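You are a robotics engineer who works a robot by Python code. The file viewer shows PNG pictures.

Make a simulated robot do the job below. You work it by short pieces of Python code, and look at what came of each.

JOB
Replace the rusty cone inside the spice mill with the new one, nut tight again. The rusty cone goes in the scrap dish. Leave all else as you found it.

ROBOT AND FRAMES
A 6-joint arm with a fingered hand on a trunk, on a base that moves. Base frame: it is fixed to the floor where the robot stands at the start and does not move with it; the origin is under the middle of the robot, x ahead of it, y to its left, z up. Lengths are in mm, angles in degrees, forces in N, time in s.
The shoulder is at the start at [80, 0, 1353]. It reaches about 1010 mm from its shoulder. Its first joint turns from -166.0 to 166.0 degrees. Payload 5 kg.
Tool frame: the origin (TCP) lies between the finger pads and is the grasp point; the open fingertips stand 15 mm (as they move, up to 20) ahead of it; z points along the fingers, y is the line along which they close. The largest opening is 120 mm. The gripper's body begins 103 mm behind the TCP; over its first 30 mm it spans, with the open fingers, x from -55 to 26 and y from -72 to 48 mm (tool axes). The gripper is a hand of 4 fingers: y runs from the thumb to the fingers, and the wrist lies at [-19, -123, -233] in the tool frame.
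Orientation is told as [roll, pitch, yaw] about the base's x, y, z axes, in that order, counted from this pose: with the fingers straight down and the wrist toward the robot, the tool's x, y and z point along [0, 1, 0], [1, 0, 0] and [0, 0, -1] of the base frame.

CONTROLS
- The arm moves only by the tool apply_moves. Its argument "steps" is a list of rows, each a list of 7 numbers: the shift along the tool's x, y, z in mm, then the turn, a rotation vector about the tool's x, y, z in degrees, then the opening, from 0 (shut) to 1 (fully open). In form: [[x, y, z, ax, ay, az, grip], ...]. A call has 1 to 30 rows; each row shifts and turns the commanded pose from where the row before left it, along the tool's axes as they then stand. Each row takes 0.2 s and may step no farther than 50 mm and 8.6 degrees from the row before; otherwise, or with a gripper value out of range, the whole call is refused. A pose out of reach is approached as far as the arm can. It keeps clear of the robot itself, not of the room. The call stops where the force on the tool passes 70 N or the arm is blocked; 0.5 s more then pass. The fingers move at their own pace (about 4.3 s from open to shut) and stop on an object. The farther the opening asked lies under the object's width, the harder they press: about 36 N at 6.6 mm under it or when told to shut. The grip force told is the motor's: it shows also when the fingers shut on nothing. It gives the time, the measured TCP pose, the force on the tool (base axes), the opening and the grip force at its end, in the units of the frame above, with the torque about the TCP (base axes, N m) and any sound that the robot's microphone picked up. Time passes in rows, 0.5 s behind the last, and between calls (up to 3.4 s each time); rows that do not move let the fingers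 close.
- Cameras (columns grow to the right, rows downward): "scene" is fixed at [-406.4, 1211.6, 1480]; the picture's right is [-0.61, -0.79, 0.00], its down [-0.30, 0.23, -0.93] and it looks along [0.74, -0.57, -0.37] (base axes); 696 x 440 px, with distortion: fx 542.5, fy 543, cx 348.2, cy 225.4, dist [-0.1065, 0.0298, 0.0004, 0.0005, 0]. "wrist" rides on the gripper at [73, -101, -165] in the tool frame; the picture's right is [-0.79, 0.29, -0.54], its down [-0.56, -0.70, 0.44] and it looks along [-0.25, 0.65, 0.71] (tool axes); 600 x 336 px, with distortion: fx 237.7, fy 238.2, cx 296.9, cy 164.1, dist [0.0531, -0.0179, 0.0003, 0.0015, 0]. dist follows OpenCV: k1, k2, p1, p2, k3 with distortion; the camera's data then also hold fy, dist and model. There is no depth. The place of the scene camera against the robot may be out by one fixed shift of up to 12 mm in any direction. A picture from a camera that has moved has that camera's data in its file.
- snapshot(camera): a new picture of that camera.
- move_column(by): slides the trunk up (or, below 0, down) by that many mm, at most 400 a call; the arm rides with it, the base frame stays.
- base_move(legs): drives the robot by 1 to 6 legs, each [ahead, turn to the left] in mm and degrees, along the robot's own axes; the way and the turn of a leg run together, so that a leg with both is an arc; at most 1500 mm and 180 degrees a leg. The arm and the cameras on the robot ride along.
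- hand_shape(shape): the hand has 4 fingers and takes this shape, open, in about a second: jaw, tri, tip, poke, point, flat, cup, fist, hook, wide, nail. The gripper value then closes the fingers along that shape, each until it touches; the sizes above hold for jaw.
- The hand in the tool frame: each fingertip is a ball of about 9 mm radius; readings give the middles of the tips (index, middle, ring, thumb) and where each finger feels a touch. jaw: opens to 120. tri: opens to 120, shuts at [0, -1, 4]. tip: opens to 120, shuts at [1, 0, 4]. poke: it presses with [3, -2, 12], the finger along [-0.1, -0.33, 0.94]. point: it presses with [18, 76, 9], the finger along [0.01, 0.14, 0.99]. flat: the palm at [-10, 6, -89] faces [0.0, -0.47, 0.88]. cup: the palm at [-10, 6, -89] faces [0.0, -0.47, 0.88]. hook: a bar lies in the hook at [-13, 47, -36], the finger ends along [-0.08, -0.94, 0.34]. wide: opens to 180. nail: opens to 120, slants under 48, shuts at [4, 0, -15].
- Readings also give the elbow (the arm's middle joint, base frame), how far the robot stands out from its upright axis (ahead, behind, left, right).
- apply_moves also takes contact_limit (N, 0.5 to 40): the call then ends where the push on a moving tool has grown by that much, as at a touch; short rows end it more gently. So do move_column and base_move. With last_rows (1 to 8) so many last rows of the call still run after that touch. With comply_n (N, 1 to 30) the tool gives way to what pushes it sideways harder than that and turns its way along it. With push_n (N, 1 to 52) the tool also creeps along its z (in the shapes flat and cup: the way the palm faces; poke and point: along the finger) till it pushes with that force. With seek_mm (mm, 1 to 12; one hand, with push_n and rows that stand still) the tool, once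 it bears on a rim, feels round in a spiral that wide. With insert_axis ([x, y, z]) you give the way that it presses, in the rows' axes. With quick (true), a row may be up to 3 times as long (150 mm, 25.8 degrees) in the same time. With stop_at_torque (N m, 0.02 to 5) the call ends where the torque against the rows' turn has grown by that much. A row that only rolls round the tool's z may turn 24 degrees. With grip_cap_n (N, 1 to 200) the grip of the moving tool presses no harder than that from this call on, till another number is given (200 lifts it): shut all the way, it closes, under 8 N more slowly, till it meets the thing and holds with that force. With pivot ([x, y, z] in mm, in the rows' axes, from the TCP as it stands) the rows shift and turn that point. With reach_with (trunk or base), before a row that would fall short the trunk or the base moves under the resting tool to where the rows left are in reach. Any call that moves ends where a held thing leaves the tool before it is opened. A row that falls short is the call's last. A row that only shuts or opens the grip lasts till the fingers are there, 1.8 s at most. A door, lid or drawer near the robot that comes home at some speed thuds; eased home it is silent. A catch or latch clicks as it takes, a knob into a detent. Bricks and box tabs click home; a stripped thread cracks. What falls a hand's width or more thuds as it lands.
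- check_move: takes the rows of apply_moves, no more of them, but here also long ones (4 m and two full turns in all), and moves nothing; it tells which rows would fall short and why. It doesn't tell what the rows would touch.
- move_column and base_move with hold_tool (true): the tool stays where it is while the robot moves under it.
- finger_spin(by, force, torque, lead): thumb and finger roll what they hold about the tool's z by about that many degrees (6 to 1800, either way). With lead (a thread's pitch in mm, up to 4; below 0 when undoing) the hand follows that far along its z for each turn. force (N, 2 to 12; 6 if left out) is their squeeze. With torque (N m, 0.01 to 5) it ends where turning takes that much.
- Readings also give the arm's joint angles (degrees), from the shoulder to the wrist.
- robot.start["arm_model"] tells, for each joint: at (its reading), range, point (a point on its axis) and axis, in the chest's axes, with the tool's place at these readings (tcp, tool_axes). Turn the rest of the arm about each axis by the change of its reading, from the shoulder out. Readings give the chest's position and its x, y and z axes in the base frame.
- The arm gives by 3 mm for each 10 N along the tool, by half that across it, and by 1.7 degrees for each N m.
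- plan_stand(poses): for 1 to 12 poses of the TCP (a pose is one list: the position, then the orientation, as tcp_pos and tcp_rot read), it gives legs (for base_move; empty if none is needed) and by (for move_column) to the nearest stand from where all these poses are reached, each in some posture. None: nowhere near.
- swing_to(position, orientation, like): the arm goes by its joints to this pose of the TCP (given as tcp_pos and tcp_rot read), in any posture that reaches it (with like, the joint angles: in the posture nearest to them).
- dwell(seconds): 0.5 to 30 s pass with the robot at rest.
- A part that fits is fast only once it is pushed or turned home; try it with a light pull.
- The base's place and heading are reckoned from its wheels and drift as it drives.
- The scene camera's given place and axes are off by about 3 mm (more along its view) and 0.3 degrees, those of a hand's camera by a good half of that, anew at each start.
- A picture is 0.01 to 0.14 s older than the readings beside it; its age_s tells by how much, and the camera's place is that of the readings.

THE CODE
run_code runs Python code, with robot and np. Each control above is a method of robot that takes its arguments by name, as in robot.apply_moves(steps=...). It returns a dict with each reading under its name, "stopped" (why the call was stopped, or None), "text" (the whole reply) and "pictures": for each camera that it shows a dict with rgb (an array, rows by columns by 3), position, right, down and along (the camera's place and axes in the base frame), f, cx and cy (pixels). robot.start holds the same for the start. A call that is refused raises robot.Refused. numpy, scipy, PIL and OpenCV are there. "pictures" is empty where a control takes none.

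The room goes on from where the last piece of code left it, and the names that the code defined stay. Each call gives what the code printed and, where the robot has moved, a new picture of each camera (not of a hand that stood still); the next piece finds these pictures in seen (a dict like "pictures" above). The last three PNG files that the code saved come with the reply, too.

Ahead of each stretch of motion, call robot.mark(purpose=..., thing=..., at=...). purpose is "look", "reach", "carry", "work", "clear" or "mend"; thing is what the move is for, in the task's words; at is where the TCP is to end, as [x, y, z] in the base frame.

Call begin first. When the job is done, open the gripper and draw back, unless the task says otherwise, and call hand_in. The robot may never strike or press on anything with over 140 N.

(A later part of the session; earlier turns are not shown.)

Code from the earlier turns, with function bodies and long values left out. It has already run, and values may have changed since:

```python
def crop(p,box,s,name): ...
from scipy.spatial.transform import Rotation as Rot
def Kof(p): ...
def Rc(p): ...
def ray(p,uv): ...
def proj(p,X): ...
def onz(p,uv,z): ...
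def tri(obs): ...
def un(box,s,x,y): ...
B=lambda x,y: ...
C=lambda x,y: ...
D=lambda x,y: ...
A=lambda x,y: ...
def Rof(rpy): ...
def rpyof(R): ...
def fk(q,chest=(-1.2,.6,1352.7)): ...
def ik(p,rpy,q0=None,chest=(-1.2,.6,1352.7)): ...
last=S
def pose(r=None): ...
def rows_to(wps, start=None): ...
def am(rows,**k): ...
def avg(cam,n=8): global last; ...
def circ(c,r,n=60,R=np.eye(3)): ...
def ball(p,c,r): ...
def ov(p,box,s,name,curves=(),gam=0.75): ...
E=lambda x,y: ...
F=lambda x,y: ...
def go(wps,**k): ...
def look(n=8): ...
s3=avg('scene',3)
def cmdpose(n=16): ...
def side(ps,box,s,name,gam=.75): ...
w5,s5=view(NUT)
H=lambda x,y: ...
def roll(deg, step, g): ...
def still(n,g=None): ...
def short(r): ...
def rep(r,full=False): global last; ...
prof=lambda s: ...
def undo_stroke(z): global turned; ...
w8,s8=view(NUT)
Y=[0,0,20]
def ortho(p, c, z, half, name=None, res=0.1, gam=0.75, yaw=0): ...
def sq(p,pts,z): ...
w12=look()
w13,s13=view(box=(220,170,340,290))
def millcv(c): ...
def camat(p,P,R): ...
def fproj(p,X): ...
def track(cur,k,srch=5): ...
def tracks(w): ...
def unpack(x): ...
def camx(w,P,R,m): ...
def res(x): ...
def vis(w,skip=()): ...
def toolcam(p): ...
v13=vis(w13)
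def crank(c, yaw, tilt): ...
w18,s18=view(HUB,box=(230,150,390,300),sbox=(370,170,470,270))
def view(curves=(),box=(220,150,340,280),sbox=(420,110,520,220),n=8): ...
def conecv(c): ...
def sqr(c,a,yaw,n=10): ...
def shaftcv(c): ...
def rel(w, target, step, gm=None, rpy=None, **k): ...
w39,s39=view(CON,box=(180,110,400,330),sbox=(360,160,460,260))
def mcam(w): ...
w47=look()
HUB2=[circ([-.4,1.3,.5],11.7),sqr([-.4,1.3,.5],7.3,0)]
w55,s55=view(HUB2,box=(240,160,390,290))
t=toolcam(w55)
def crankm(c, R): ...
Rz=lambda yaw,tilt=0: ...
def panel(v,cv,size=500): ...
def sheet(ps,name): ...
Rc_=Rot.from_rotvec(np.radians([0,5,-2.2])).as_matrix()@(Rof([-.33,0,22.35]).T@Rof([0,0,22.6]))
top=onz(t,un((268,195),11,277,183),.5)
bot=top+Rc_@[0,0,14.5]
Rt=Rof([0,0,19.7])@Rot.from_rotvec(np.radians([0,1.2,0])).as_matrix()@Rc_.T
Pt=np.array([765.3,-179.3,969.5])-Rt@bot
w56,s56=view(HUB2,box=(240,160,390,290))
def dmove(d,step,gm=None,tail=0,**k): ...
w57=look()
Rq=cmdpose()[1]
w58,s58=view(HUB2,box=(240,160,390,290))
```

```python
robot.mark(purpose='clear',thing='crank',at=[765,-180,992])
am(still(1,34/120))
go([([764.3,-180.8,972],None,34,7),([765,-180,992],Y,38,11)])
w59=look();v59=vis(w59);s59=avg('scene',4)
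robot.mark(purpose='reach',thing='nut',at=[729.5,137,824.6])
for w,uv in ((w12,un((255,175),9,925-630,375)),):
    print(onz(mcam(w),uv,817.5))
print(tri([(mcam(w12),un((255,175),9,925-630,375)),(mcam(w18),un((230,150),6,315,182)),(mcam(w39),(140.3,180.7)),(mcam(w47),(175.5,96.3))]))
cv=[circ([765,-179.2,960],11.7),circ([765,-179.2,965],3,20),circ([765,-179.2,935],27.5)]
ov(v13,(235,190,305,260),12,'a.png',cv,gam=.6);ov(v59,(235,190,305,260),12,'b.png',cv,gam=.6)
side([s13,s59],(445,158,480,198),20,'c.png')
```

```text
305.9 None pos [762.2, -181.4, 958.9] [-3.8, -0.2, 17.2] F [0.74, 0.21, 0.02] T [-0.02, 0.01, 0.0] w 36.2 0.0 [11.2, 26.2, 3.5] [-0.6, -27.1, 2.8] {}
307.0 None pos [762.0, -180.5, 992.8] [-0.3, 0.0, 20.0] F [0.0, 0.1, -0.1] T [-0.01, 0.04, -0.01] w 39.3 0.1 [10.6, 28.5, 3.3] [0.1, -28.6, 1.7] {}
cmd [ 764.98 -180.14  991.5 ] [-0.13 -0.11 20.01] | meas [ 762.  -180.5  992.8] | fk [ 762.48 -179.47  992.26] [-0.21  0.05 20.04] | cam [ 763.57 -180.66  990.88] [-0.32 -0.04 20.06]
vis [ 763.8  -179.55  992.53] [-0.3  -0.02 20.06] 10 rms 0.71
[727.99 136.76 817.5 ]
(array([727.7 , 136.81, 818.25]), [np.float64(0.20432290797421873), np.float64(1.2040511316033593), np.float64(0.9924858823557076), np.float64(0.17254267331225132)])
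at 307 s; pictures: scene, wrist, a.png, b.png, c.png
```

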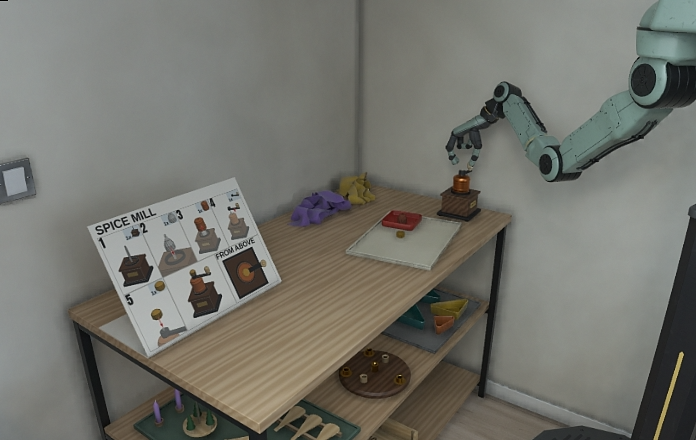

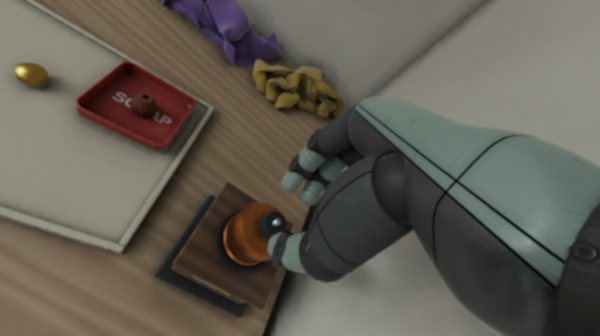

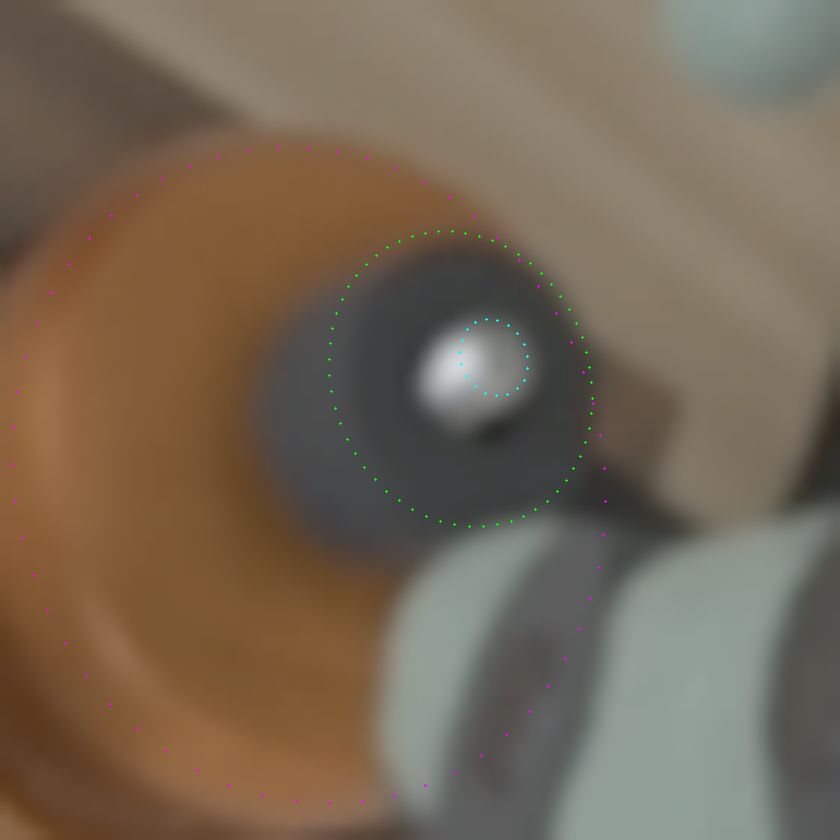

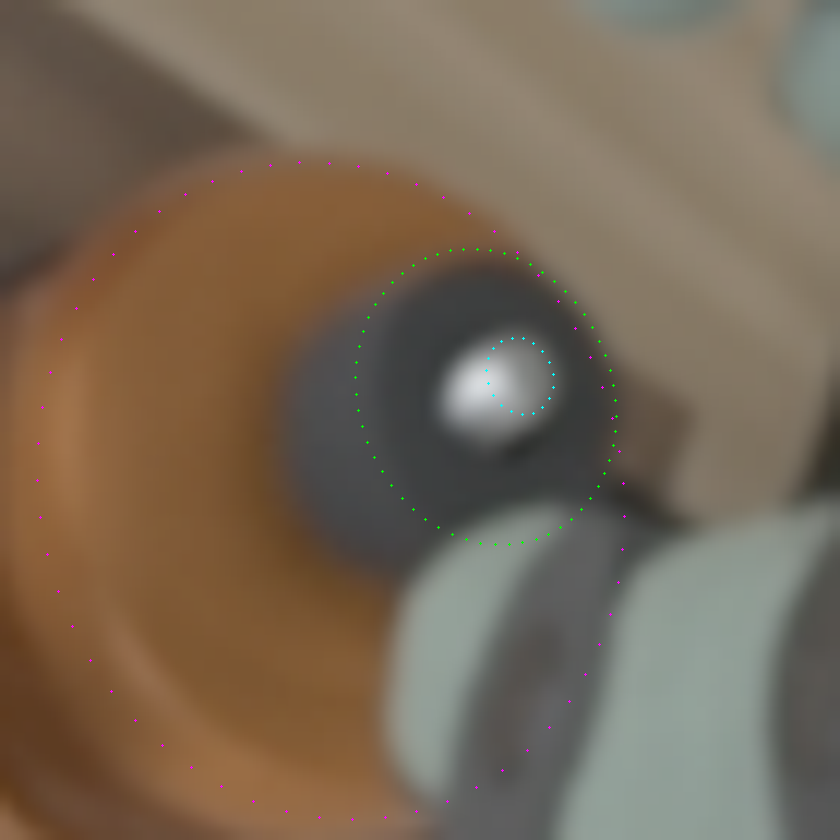

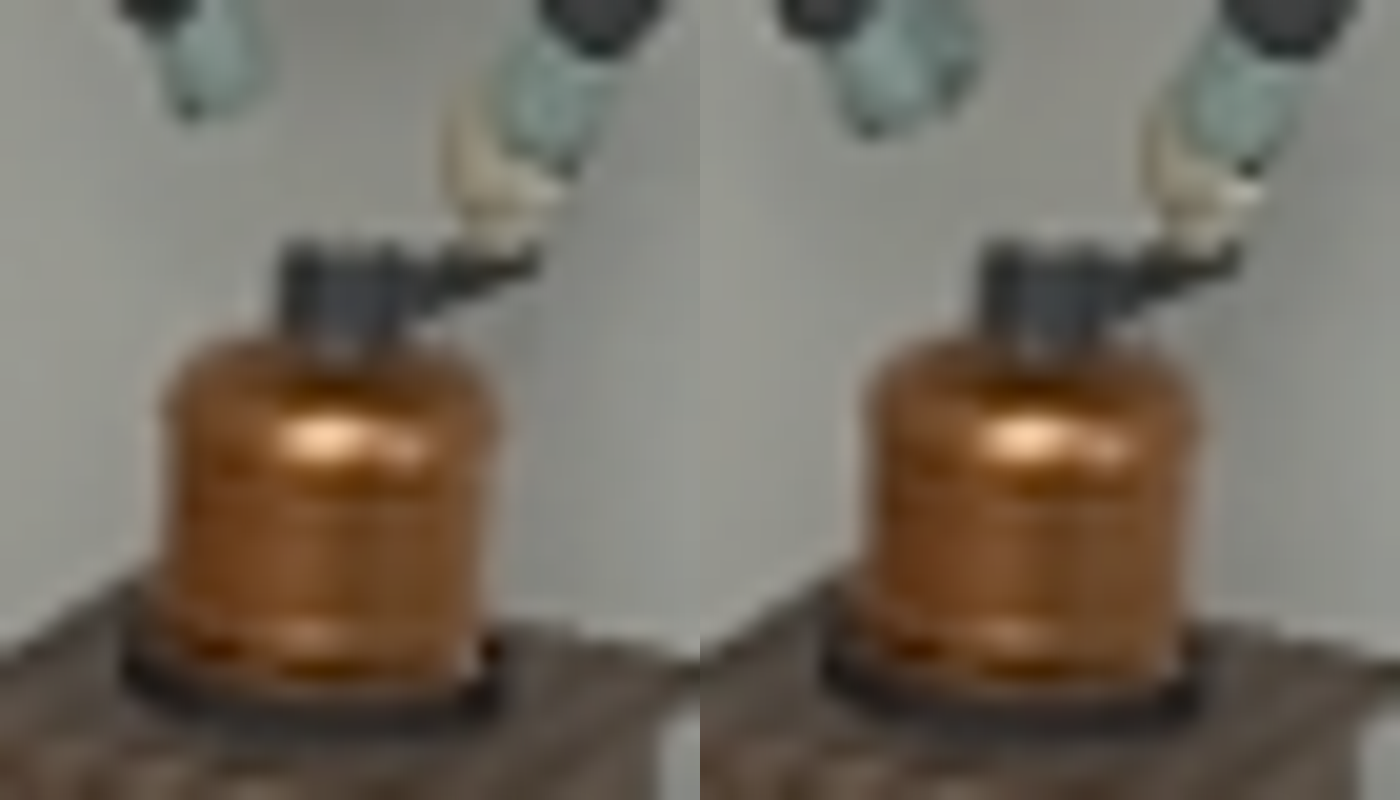

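```python
go([([760,-140,998],Y,38,22),([735,90,915],Y,38,42),([726.8,136.2,875],Y,38,22),([726.8,136.2,850],Y,36,13),([726.8,136.2,832],Y,34,6)])
w60=look()
def nutcv(c): return [circ(np.array(c)+[0,0,0],12.5),circ(np.array(c)+[0,0,-13],12.5),circ(np.array(c)+[0,0,-17],3,20)]
t=toolcam(w60);ov(t,(250,175,330,255),12,'a.png',nutcv([.3,1.3,w60['P'][2]-809.3]))
```

```text
310.6 None pos [727.0, 136.0, 831.5] [0.0, 0.1, 19.9] F [-0.6, -0.6, 0.0] T [-0.01, 0.0, -0.01] w 34.7 0.1 [11.5, 25.2, 4.4] [0.5, -26.8, 4.0] {}
cmd [727.21 135.44 832.26] [ 0.03  0.08 20.  ] | meas [727.  136.  831.5] | fk [725.59 135.7  832.42] [-0.03  0.06 19.92] | cam [726.95 135.64 829.02] [-0.05  0.2  19.91]
at 311 s; pictures: scene, wrist, a.png
```

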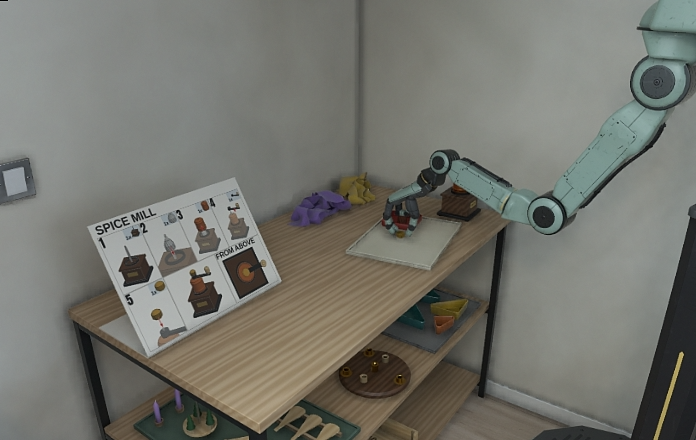

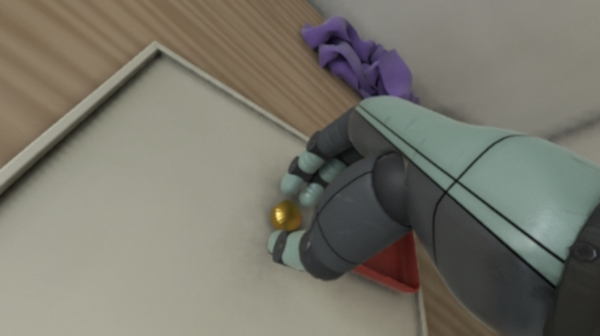

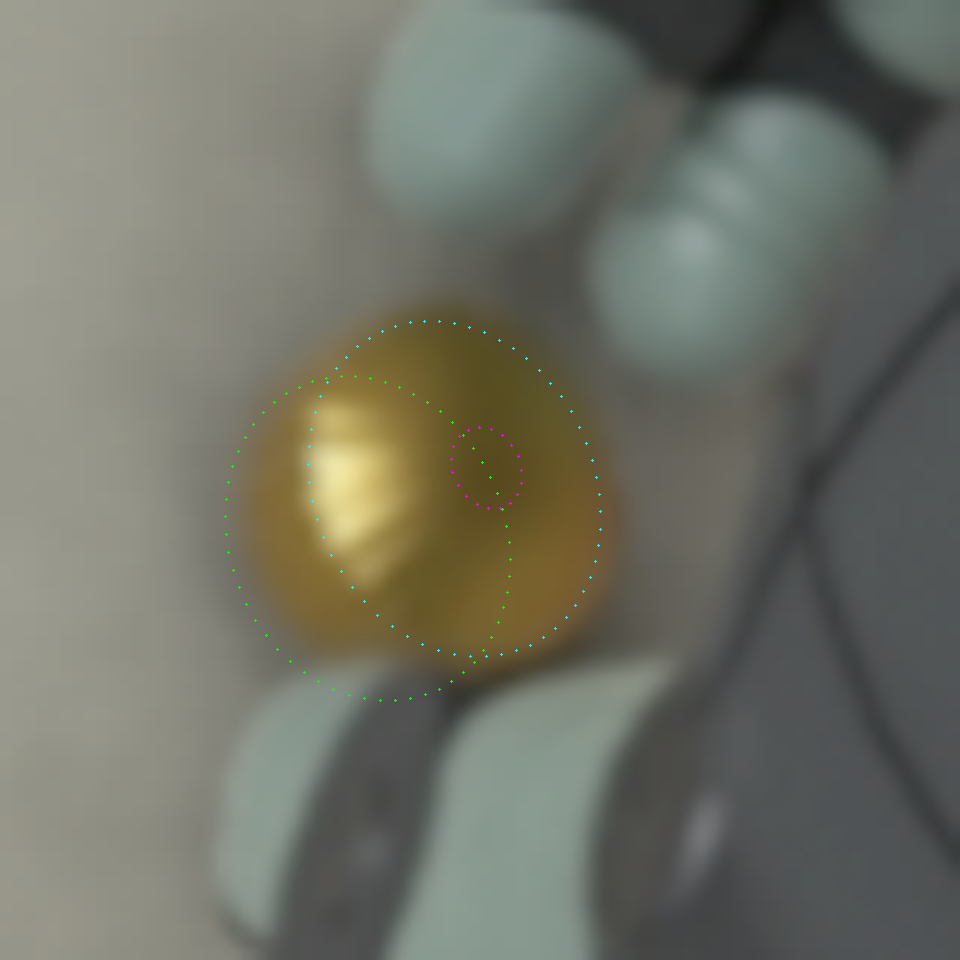

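```python
am([[0,0,2.55,0,0,0,29/120]]*3,contact_limit=3)
w61=look()
am(still(4,0),grip_cap_n=12);print(last['fingertips'])
w62=look()
tt=last.get('touch') or [None]*4
if all(tt[i] is not None for i in (0,1,3)):
    robot.mark(purpose='carry',thing='nut',at=[764,-179.6,979])
    go([([727,136,838],Y,0,7),([730,122,900],Y,0,22),([748,-50,995],Y,0,40),([762,-165,1003],Y,0,26),([763.8,-179.6,998],Y,0,7),([763.8,-179.6,988],Y,0,3.5)])
    w63,s63=view(nutcv([.3,1.3,15]),box=(240,165,340,265));v63=vis(w63)
    side([w61,w62,w63,w8],(265,190,315,240),9,'c.png')
```

```text
311.5 None pos [726.9, 136.6, 826.0] [0.0, 0.2, 19.9] F [-0.1, 0.3, 0.2] T [0.02, 0.01, -0.01] w 30.2 0.0 [10.9, 23.2, 5.0] [-0.2, -24.3, 2.8] {}
cmd [726.88 135.83 824.8 ] [-0.03  0.15 20.02] | meas [726.9 136.6 826. ] | fk [726.09 136.77 826.34] [-0.04  0.16 19.98] | cam [726.27 136.84 824.15] [-0.09  0.17 19.9 ]
313.2 None pos [727.3, 135.7, 824.9] [0.0, 0.1, 19.9] F [0.15, 0.1, 0.15] T [0.01, 0.05, -0.02] w 18.0 12.1 [11.4, 16.3, 6.0] [0.6, -20.3, 2.9] {'touch': [[8.2, 11.3, 4.8], [-8.3, 11.0, 4.2], None, [-0.1, -12.3, 3.0]]}
[[11.4, 16.3, 6.0], [-12.6, 16.2, 3.4], [-32.1, -8.1, -74.5], [0.6, -20.3, 2.9]]
cmd [726.86 135.92 824.65] [-0.03  0.13 20.04] | meas [727.3 135.7 824.9] | fk [726.61 136.72 825.96] [-0.05  0.06 19.96] | cam [726.65 135.74 823.72] [-0.14  0.18 19.89]
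317.7 None pos [764.3, -180.3, 988.3] [0.0, 0.2, 19.9] F [-0.5, 0.3, -0.4] T [-0.01, 0.0, 0.04] w 17.8 12.5 [10.8, 15.2, 4.6] [0.6, -20.3, 2.9] {'touch': [[8.5, 11.2, 5.2], [-7.2, 11.4, 4.2], None, [0.1, -11.7, 2.7]]}
cmd [ 764.39 -180.07  987.8 ] [ 0.05 -0.1  20.03] | meas [ 764.3 -180.3  988.3] | fk [ 762.83 -180.82  988.2 ] [ 0.02  0.24 19.88] | cam [ 764.07 -181.86  986.35] [-0.1   0.24 19.95]
vis [ 764.03 -180.17  987.95] [ 0.01  0.2  19.95] 10 rms 0.63
at 318 s; pictures: scene, wrist, a.png, b.png, c.png
```

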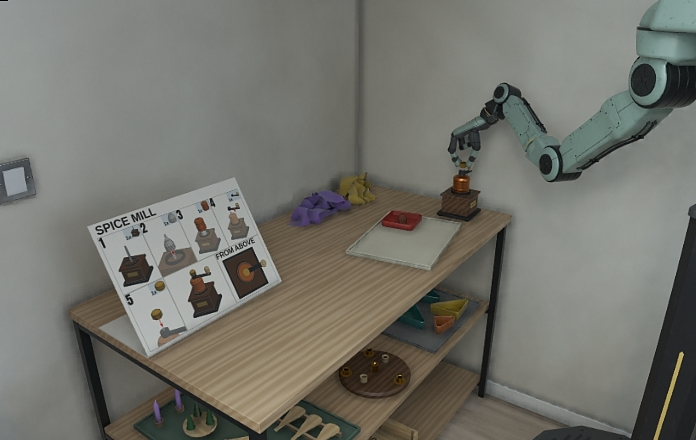

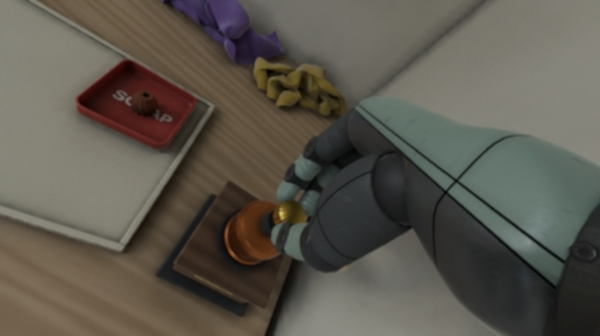

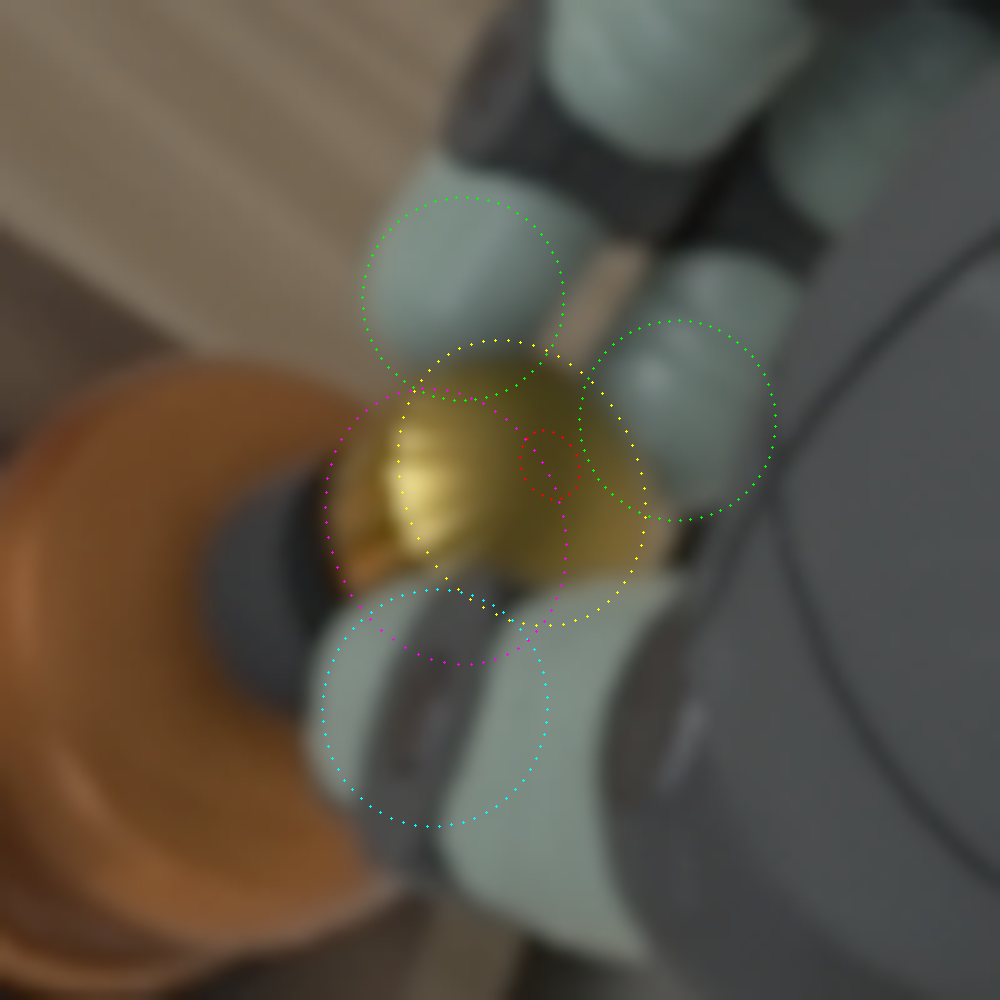

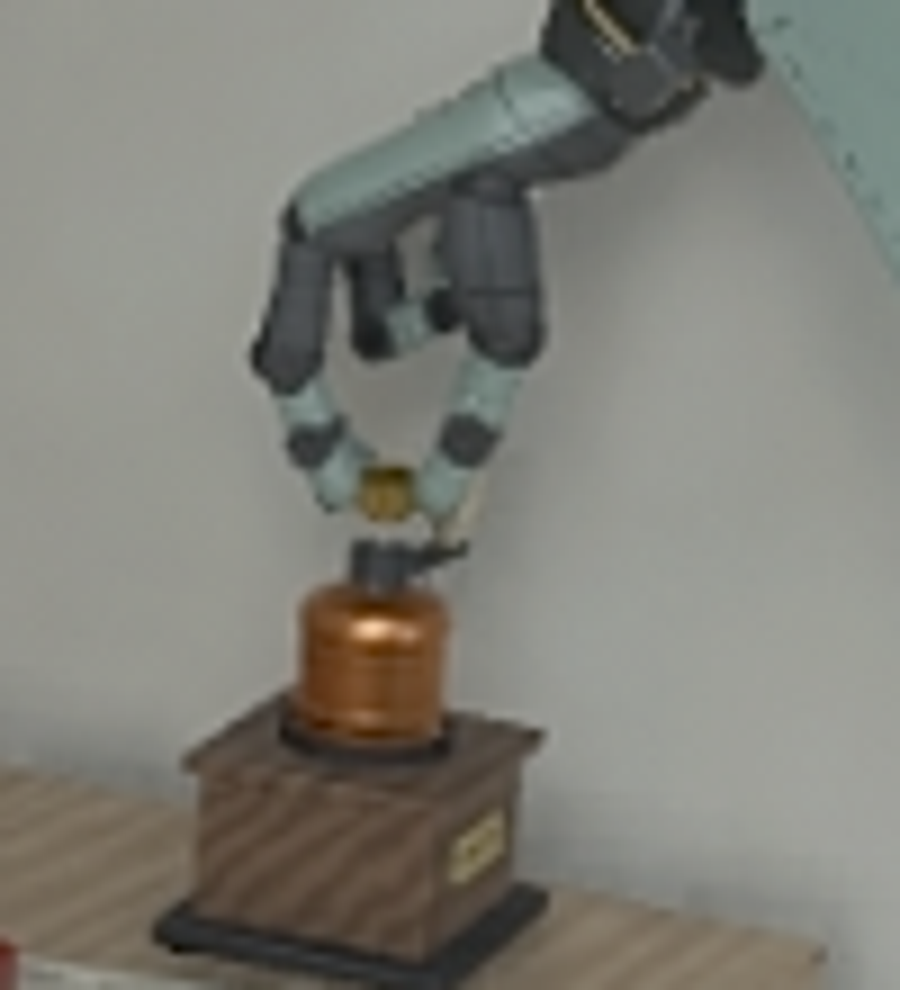

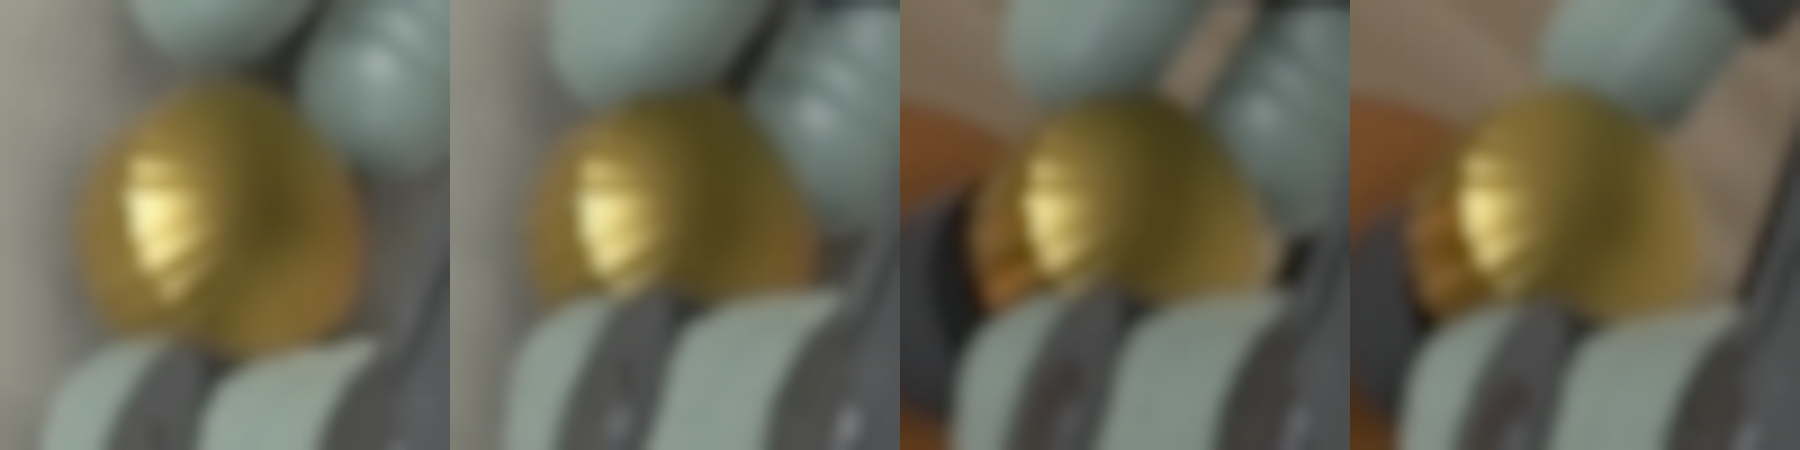

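```python
Rq=cmdpose()[1]
am(rows_to([([.3,.7,-3],None,None,1.5),([.3,.7,-14],None,None,1.4)],(np.zeros(3),Rq)),contact_limit=2.5)
w64,s64=view(nutcv([0,.5,15.5]),box=(240,165,340,265));v64=vis(w64);prof(s64);prof(s5);prof(s3)
```

```text
320.1 stopped in row 9: the force on the tool changed by as much as was asked; the commanded pose now lies on the row's line, as far along as the tool got pos [764.9, -180.7, 979.0] [0.0, 0.1, 19.9] F [0.3, 0.8, -2.3] T [0.01, -0.03, 0.01] w 17.4 11.6 [10.8, 15.2, 4.6] [0.6, -20.3, 2.9] {'touch': [[7.4, 10.9, 5.2], [-8.7, 11.1, 4.5], None, [0.5, -13.6, 2.8]], 'stopped in row 9': "the force on the tool changed by as much as was asked; the commanded pose now lies on the row's line, as far along as the tool got"}
cmd [ 764.51 -179.62  978.46] [ 0.    0.05 20.  ] | meas [ 764.9 -180.7  979. ] | fk [ 764.8  -178.87  979.12] [-0.09  0.08 20.02] | cam [ 765.45 -180.56  976.52] [-0.2   0.11 19.92]
vis [ 765.45 -179.03  978.39] [ 0.01  0.12 19.95] 10 rms 0.64
[ 7.  7.  7. 12. 21. 30. 39. 46. 49. 43. 29. 11. -1. -3.  2. 14. 29. 41.]
[ 5.  5.  6. 10. 19. 32. 44. 53. 57. 53. 38. 16.  1. -3.  2. 15. 30. 46.]
[ 5.  5.  5.  8. 14. 24. 30. 42. 51. 56. 51. 35. 13.  0. -0.  9. 25. 44.]
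at 320 s; pictures: scene, wrist, a.png, b.png
```

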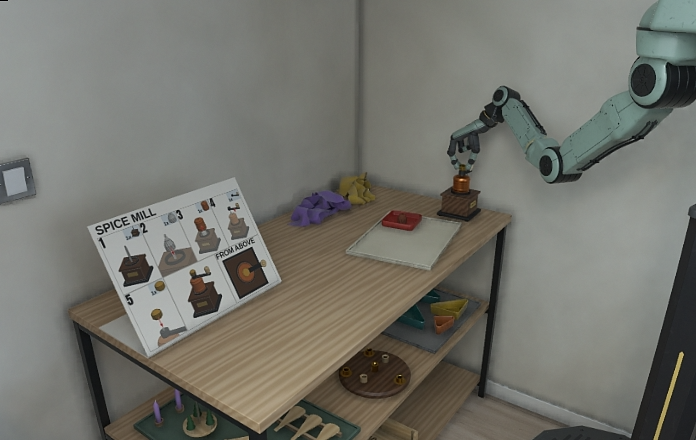

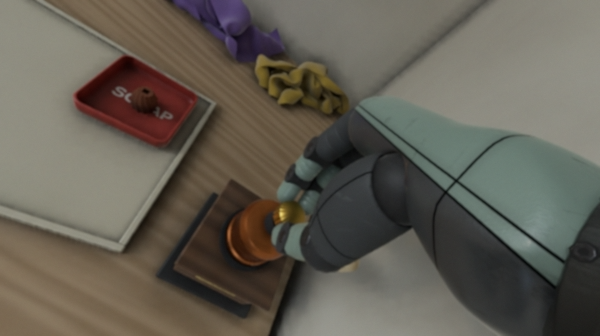

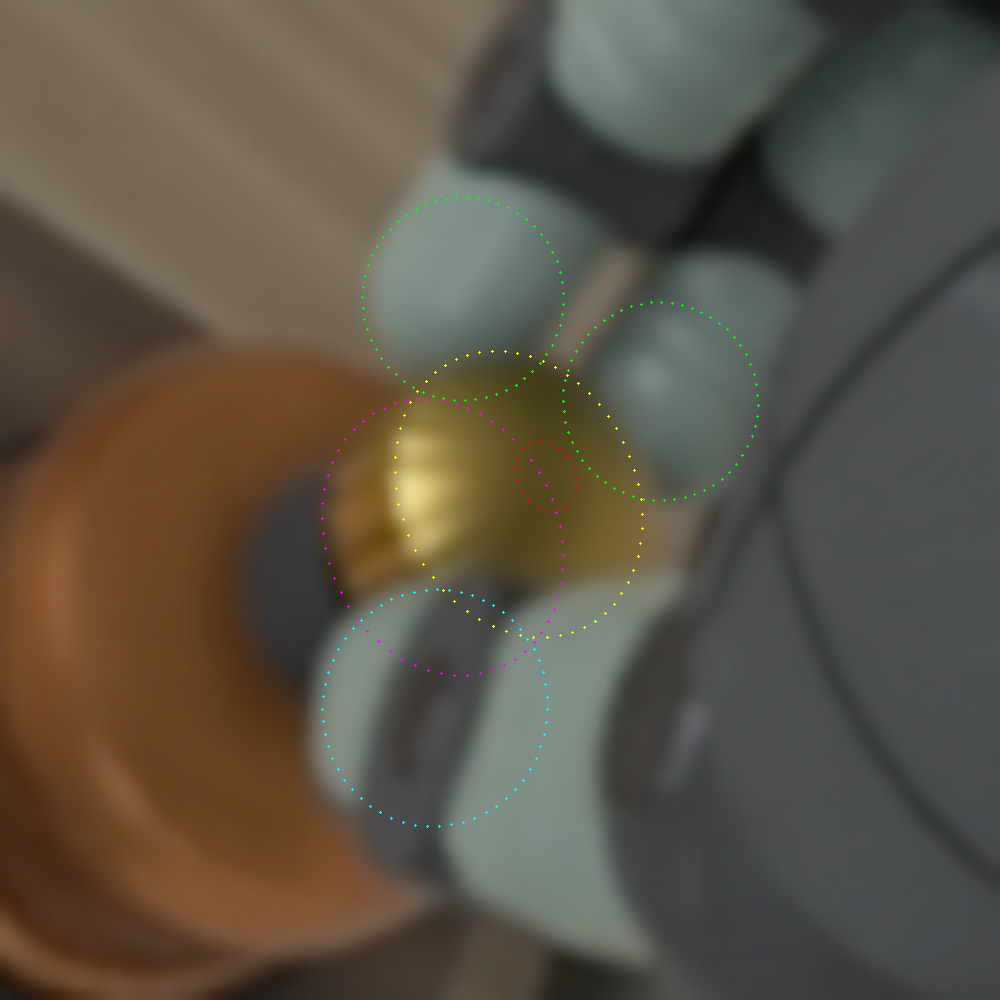

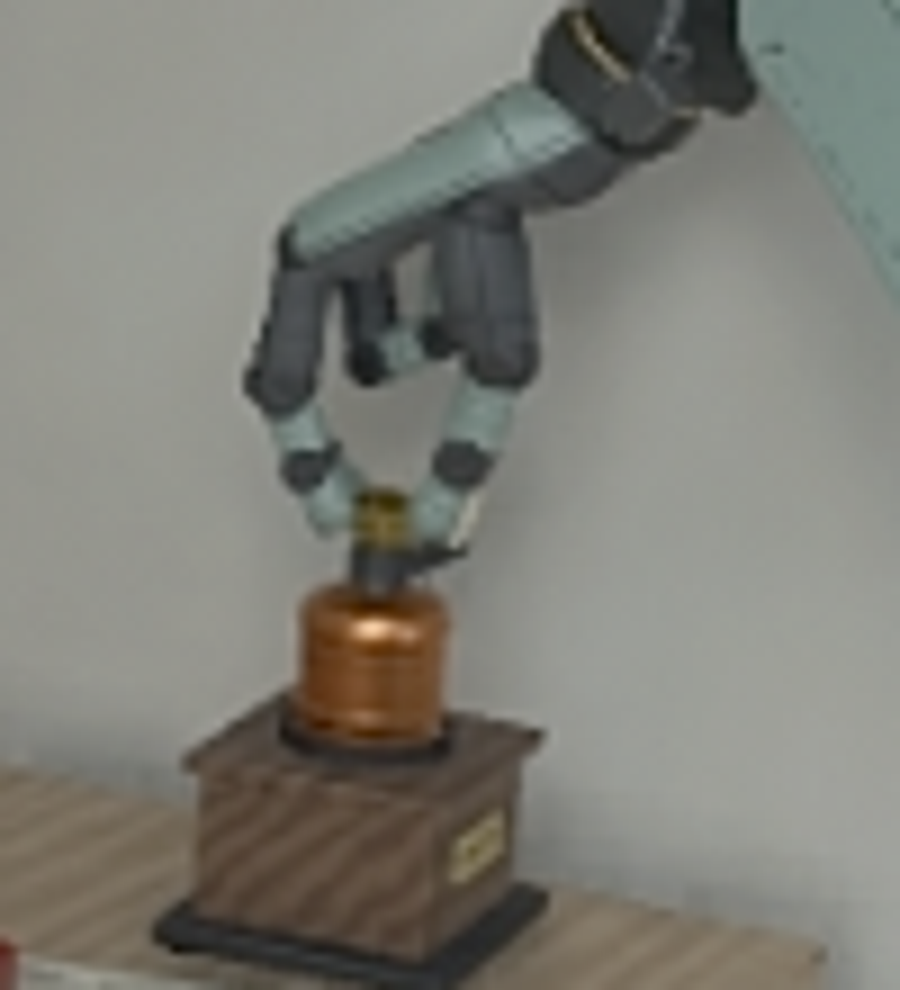

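```python
robot.mark(purpose='work',thing='nut',at=[765,-179.5,975])
am(still(2,0)+roll(-120,10,0)+still(3,0),push_n=3,stop_at_torque=0.2)
w65,s65=view(nutcv([0,.5,15.5]),box=(220,130,340,270));prof(s65)
```

```text
323.6 None pos [767.2, -179.5, 977.0] [0.0, 0.0, -100.2] F [4.36, -0.02, 1.97] T [-0.05, -0.04, 0.02] w 17.6 11.9 [10.8, 15.2, 4.6] [0.6, -20.3, 2.9] {'touch': [[8.0, 10.8, 4.9], [-7.7, 11.1, 4.8], None, [1.3, -13.3, 2.7]]}
cmd [ 765.15 -179.75  976.43] [   0.15   -0.02 -100.  ] | meas [ 767.2 -179.5  977. ] | fk [ 764.98 -179.46  977.8 ] [  -0.01    0.05 -100.29] | cam [ 765.37 -179.38  975.6 ] [  -0.08   -0.06 -100.32]
[ 5.  4.  4.  7. 16. 25. 32. 41. 46. 44. 31. 13.  0. -3.  3. 15. 30. 46.]
at 324 s; pictures: scene, wrist, a.png, b.png
```

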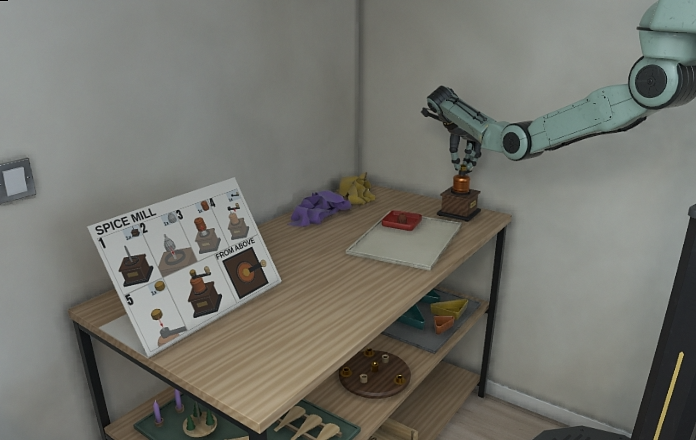

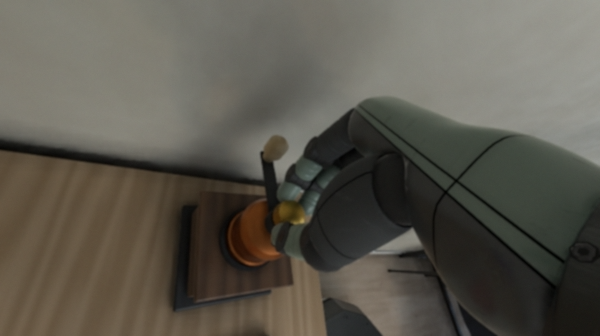

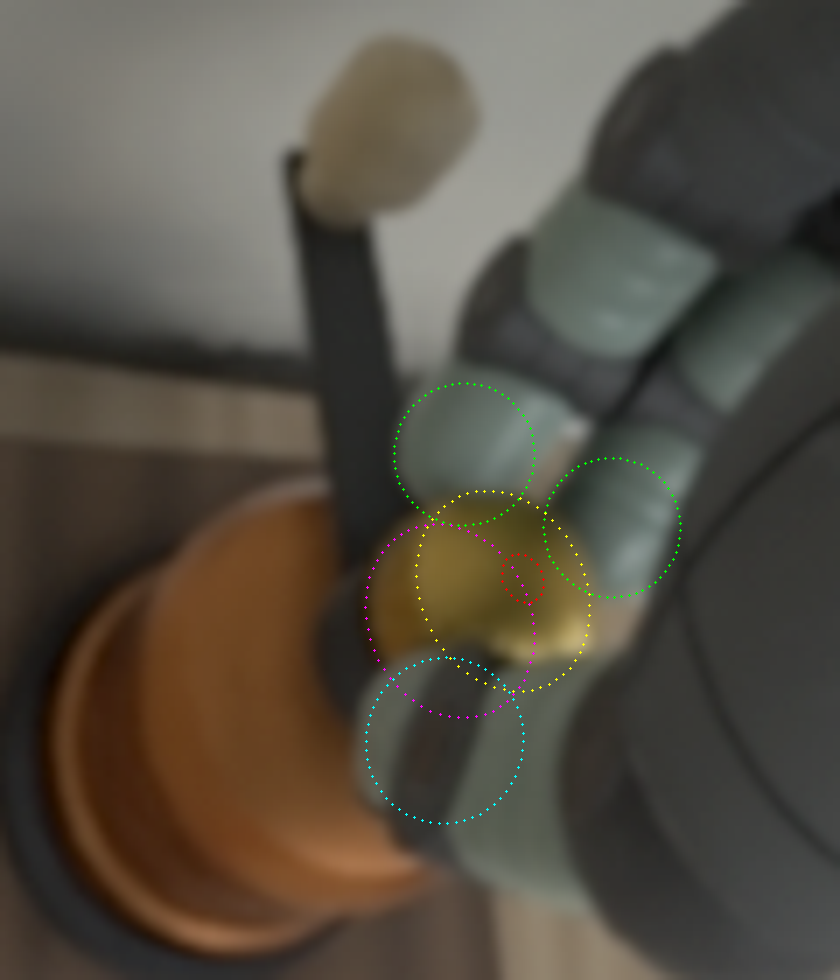

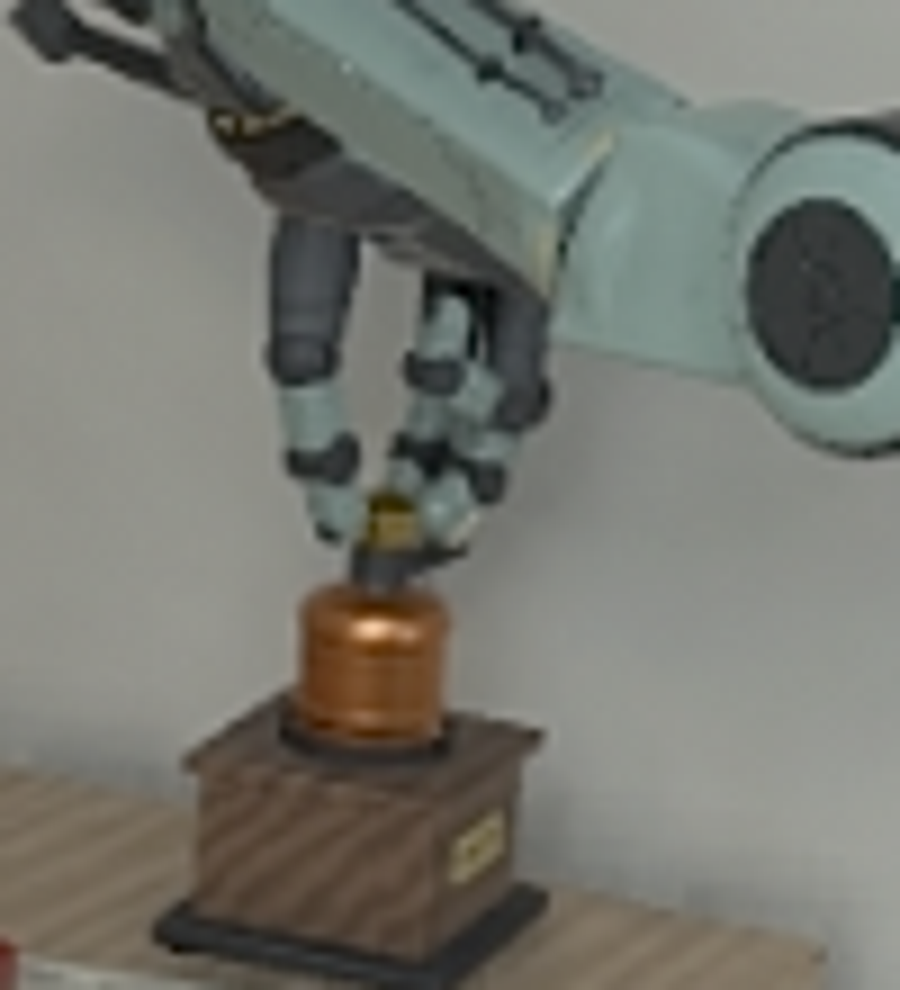

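```python
dmove([1.2,0,3.6],2,tail=4)
prof(avg('scene',4))
```

```text
324.9 None pos [766.1, -180.8, 978.6] [-0.3, 0.3, -100.1] F [0.12, -0.15, -4.68] T [-0.02, 0.0, -0.01] w 16.9 11.8 [10.8, 15.2, 4.6] [0.6, -20.3, 2.9] {'touch': [[6.7, 11.5, 4.1], [-7.9, 11.2, 5.2], None, [0.0, -13.0, 3.6]]}
[ 5.  4.  4.  8. 17. 26. 33. 42. 46. 45. 32. 13.  1. -2.  3. 15. 30. 45.]
at 325 s; pictures: scene, wrist
```

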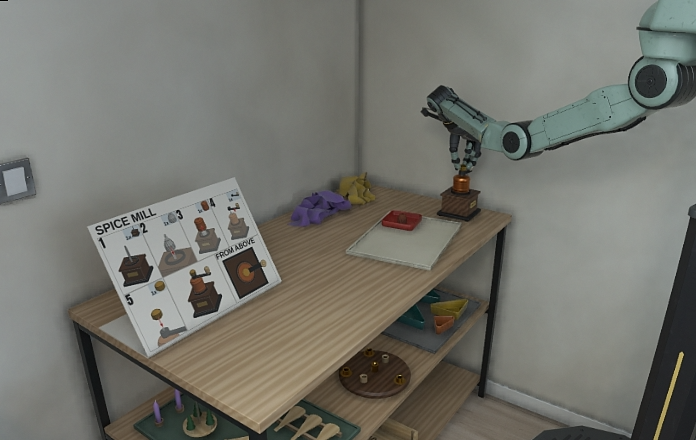

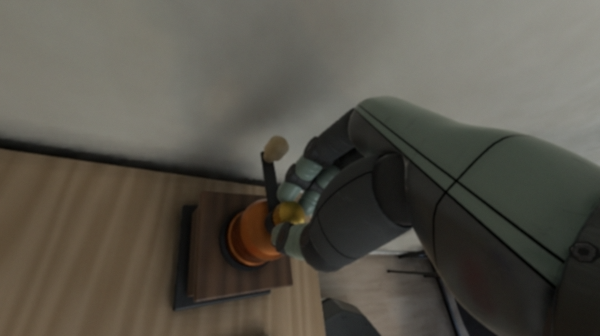

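```python
A20=np.array([764.7,-179.5]);A100=np.array([766.1,-179.8]);zz=976.3;done=120
def back(z):
    g=31/120
    am(still(1,g)+rows_to([([*A20,z],[0,0,last['tcp_rot'][2]+5],31,10)],cmdpose())+roll(20-(last['tcp_rot'][2]+5),16.5,g)+still(2,0),grip_cap_n=20)
def drive(z,tq=.15):
    P,R=cmdpose();n=15;d=(np.array([*A100,z-.5])-P)/n;rows=[]
    for i in range(n):
        rows.append([*map(float,R.T@d),0,0,8.0,0]);R=R@Rot.from_rotvec([0,0,np.radians(8)]).as_matrix()
    return am(rows,stop_at_torque=tq)
for i in range(3):
    back(zz);r=drive(zz);done+=20-r['tcp_rot'][2];zz-=.35;prof(avg('scene',4))
    if r['stopped'] or abs(r['torque'][2])>.1: break
print(done)
w66,s66=view(nutcv([0,.5,14]),box=(220,130,340,270))
```

```text
330.5 None pos [764.9, -179.6, 975.5] [0.0, 0.0, 20.0] F [-1.09, -0.28, 0.33] T [-0.01, -0.01, -0.01] w 16.3 20.0 [12.0, 15.2, 4.5] [0.6, -20.3, 2.9] {'touch': [[8.8, 10.0, 4.2], [-8.8, 11.7, 5.1], None, [0.2, -13.0, 3.9]]}
333.9 None pos [766.8, -179.6, 975.9] [0.3, -0.2, -100.1] F [3.2, 0.2, 0.2] T [-0.03, -0.04, 0.05] w 16.8 19.9 [11.9, 15.0, 4.4] [0.7, -19.0, 2.8] {'touch': [[8.6, 10.7, 6.0], [-9.7, 11.1, 4.7], None, [0.3, -11.4, 3.5]]}
[ 4.  3.  3.  8. 18. 28. 34. 46. 52. 49. 35. 14.  1. -2.  3. 14. 29. 45.]
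338.6 None pos [765.5, -179.1, 975.4] [0.2, -0.1, 20.1] F [-0.03, 0.05, -0.11] T [0.04, 0.02, 0.0] w 17.8 19.7 [12.1, 16.9, 5.6] [0.1, -20.0, 2.9] {'touch': [[9.3, 10.7, 5.1], [-8.1, 12.2, 3.8], None, [0.0, -13.3, 3.5]]}
342.1 None pos [766.7, -179.5, 974.9] [0.2, 0.1, -100.1] F [2.8, -1.1, 3.1] T [-0.03, -0.05, 0.05] w 17.2 19.4 [11.8, 15.1, 5.0] [0.1, -20.0, 2.9] {'touch': [[8.5, 10.4, 4.5], [-8.3, 11.6, 4.2], None, [-0.6, -13.1, 2.8]]}
[ 4.  3.  3.  7. 17. 30. 39. 45. 48. 46. 33. 14.  1. -2.  3. 14. 30. 44.]
347.5 None pos [764.9, -177.8, 975.4] [0.0, 0.0, 19.8] F [-0.16, 1.21, -0.03] T [0.02, 0.0, -0.02] w 19.2 13.8 [11.0, 15.1, 5.2] [0.1, -20.0, 2.9] {'touch': [[7.1, 9.3, 5.2], [-8.6, 12.1, 3.8], None, [0.5, -11.8, 3.5]]}
350.9 None pos [766.8, -181.3, 974.2] [0.5, -0.4, -100.1] F [5.1, 1.9, 0.1] T [-0.01, -0.01, 0.06] w 17.8 19.7 [12.3, 15.3, 4.5] [-0.2, -18.6, 3.3] {'touch': [[8.0, 10.7, 3.7], [-7.9, 11.4, 4.7], None, [0.3, -12.4, 3.2]]}
[ 2. -1. -2.  2. 14. 27. 38. 46. 52. 50. 36. 15.  0. -2.  3. 14. 29. 43.]
480.29999999999995
cmd [ 766.54 -179.82  976.03] [   0.21   -0.05 -100.07] | meas [ 766.8 -181.3  974.2] | fk [ 767.21 -178.89  976.12] [   0.52   -0.31 -100.08] | cam [ 767.44 -180.62  974.38] [   0.39   -0.36 -100.08]
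at 351 s; pictures: scene, wrist, a.png, b.png
```

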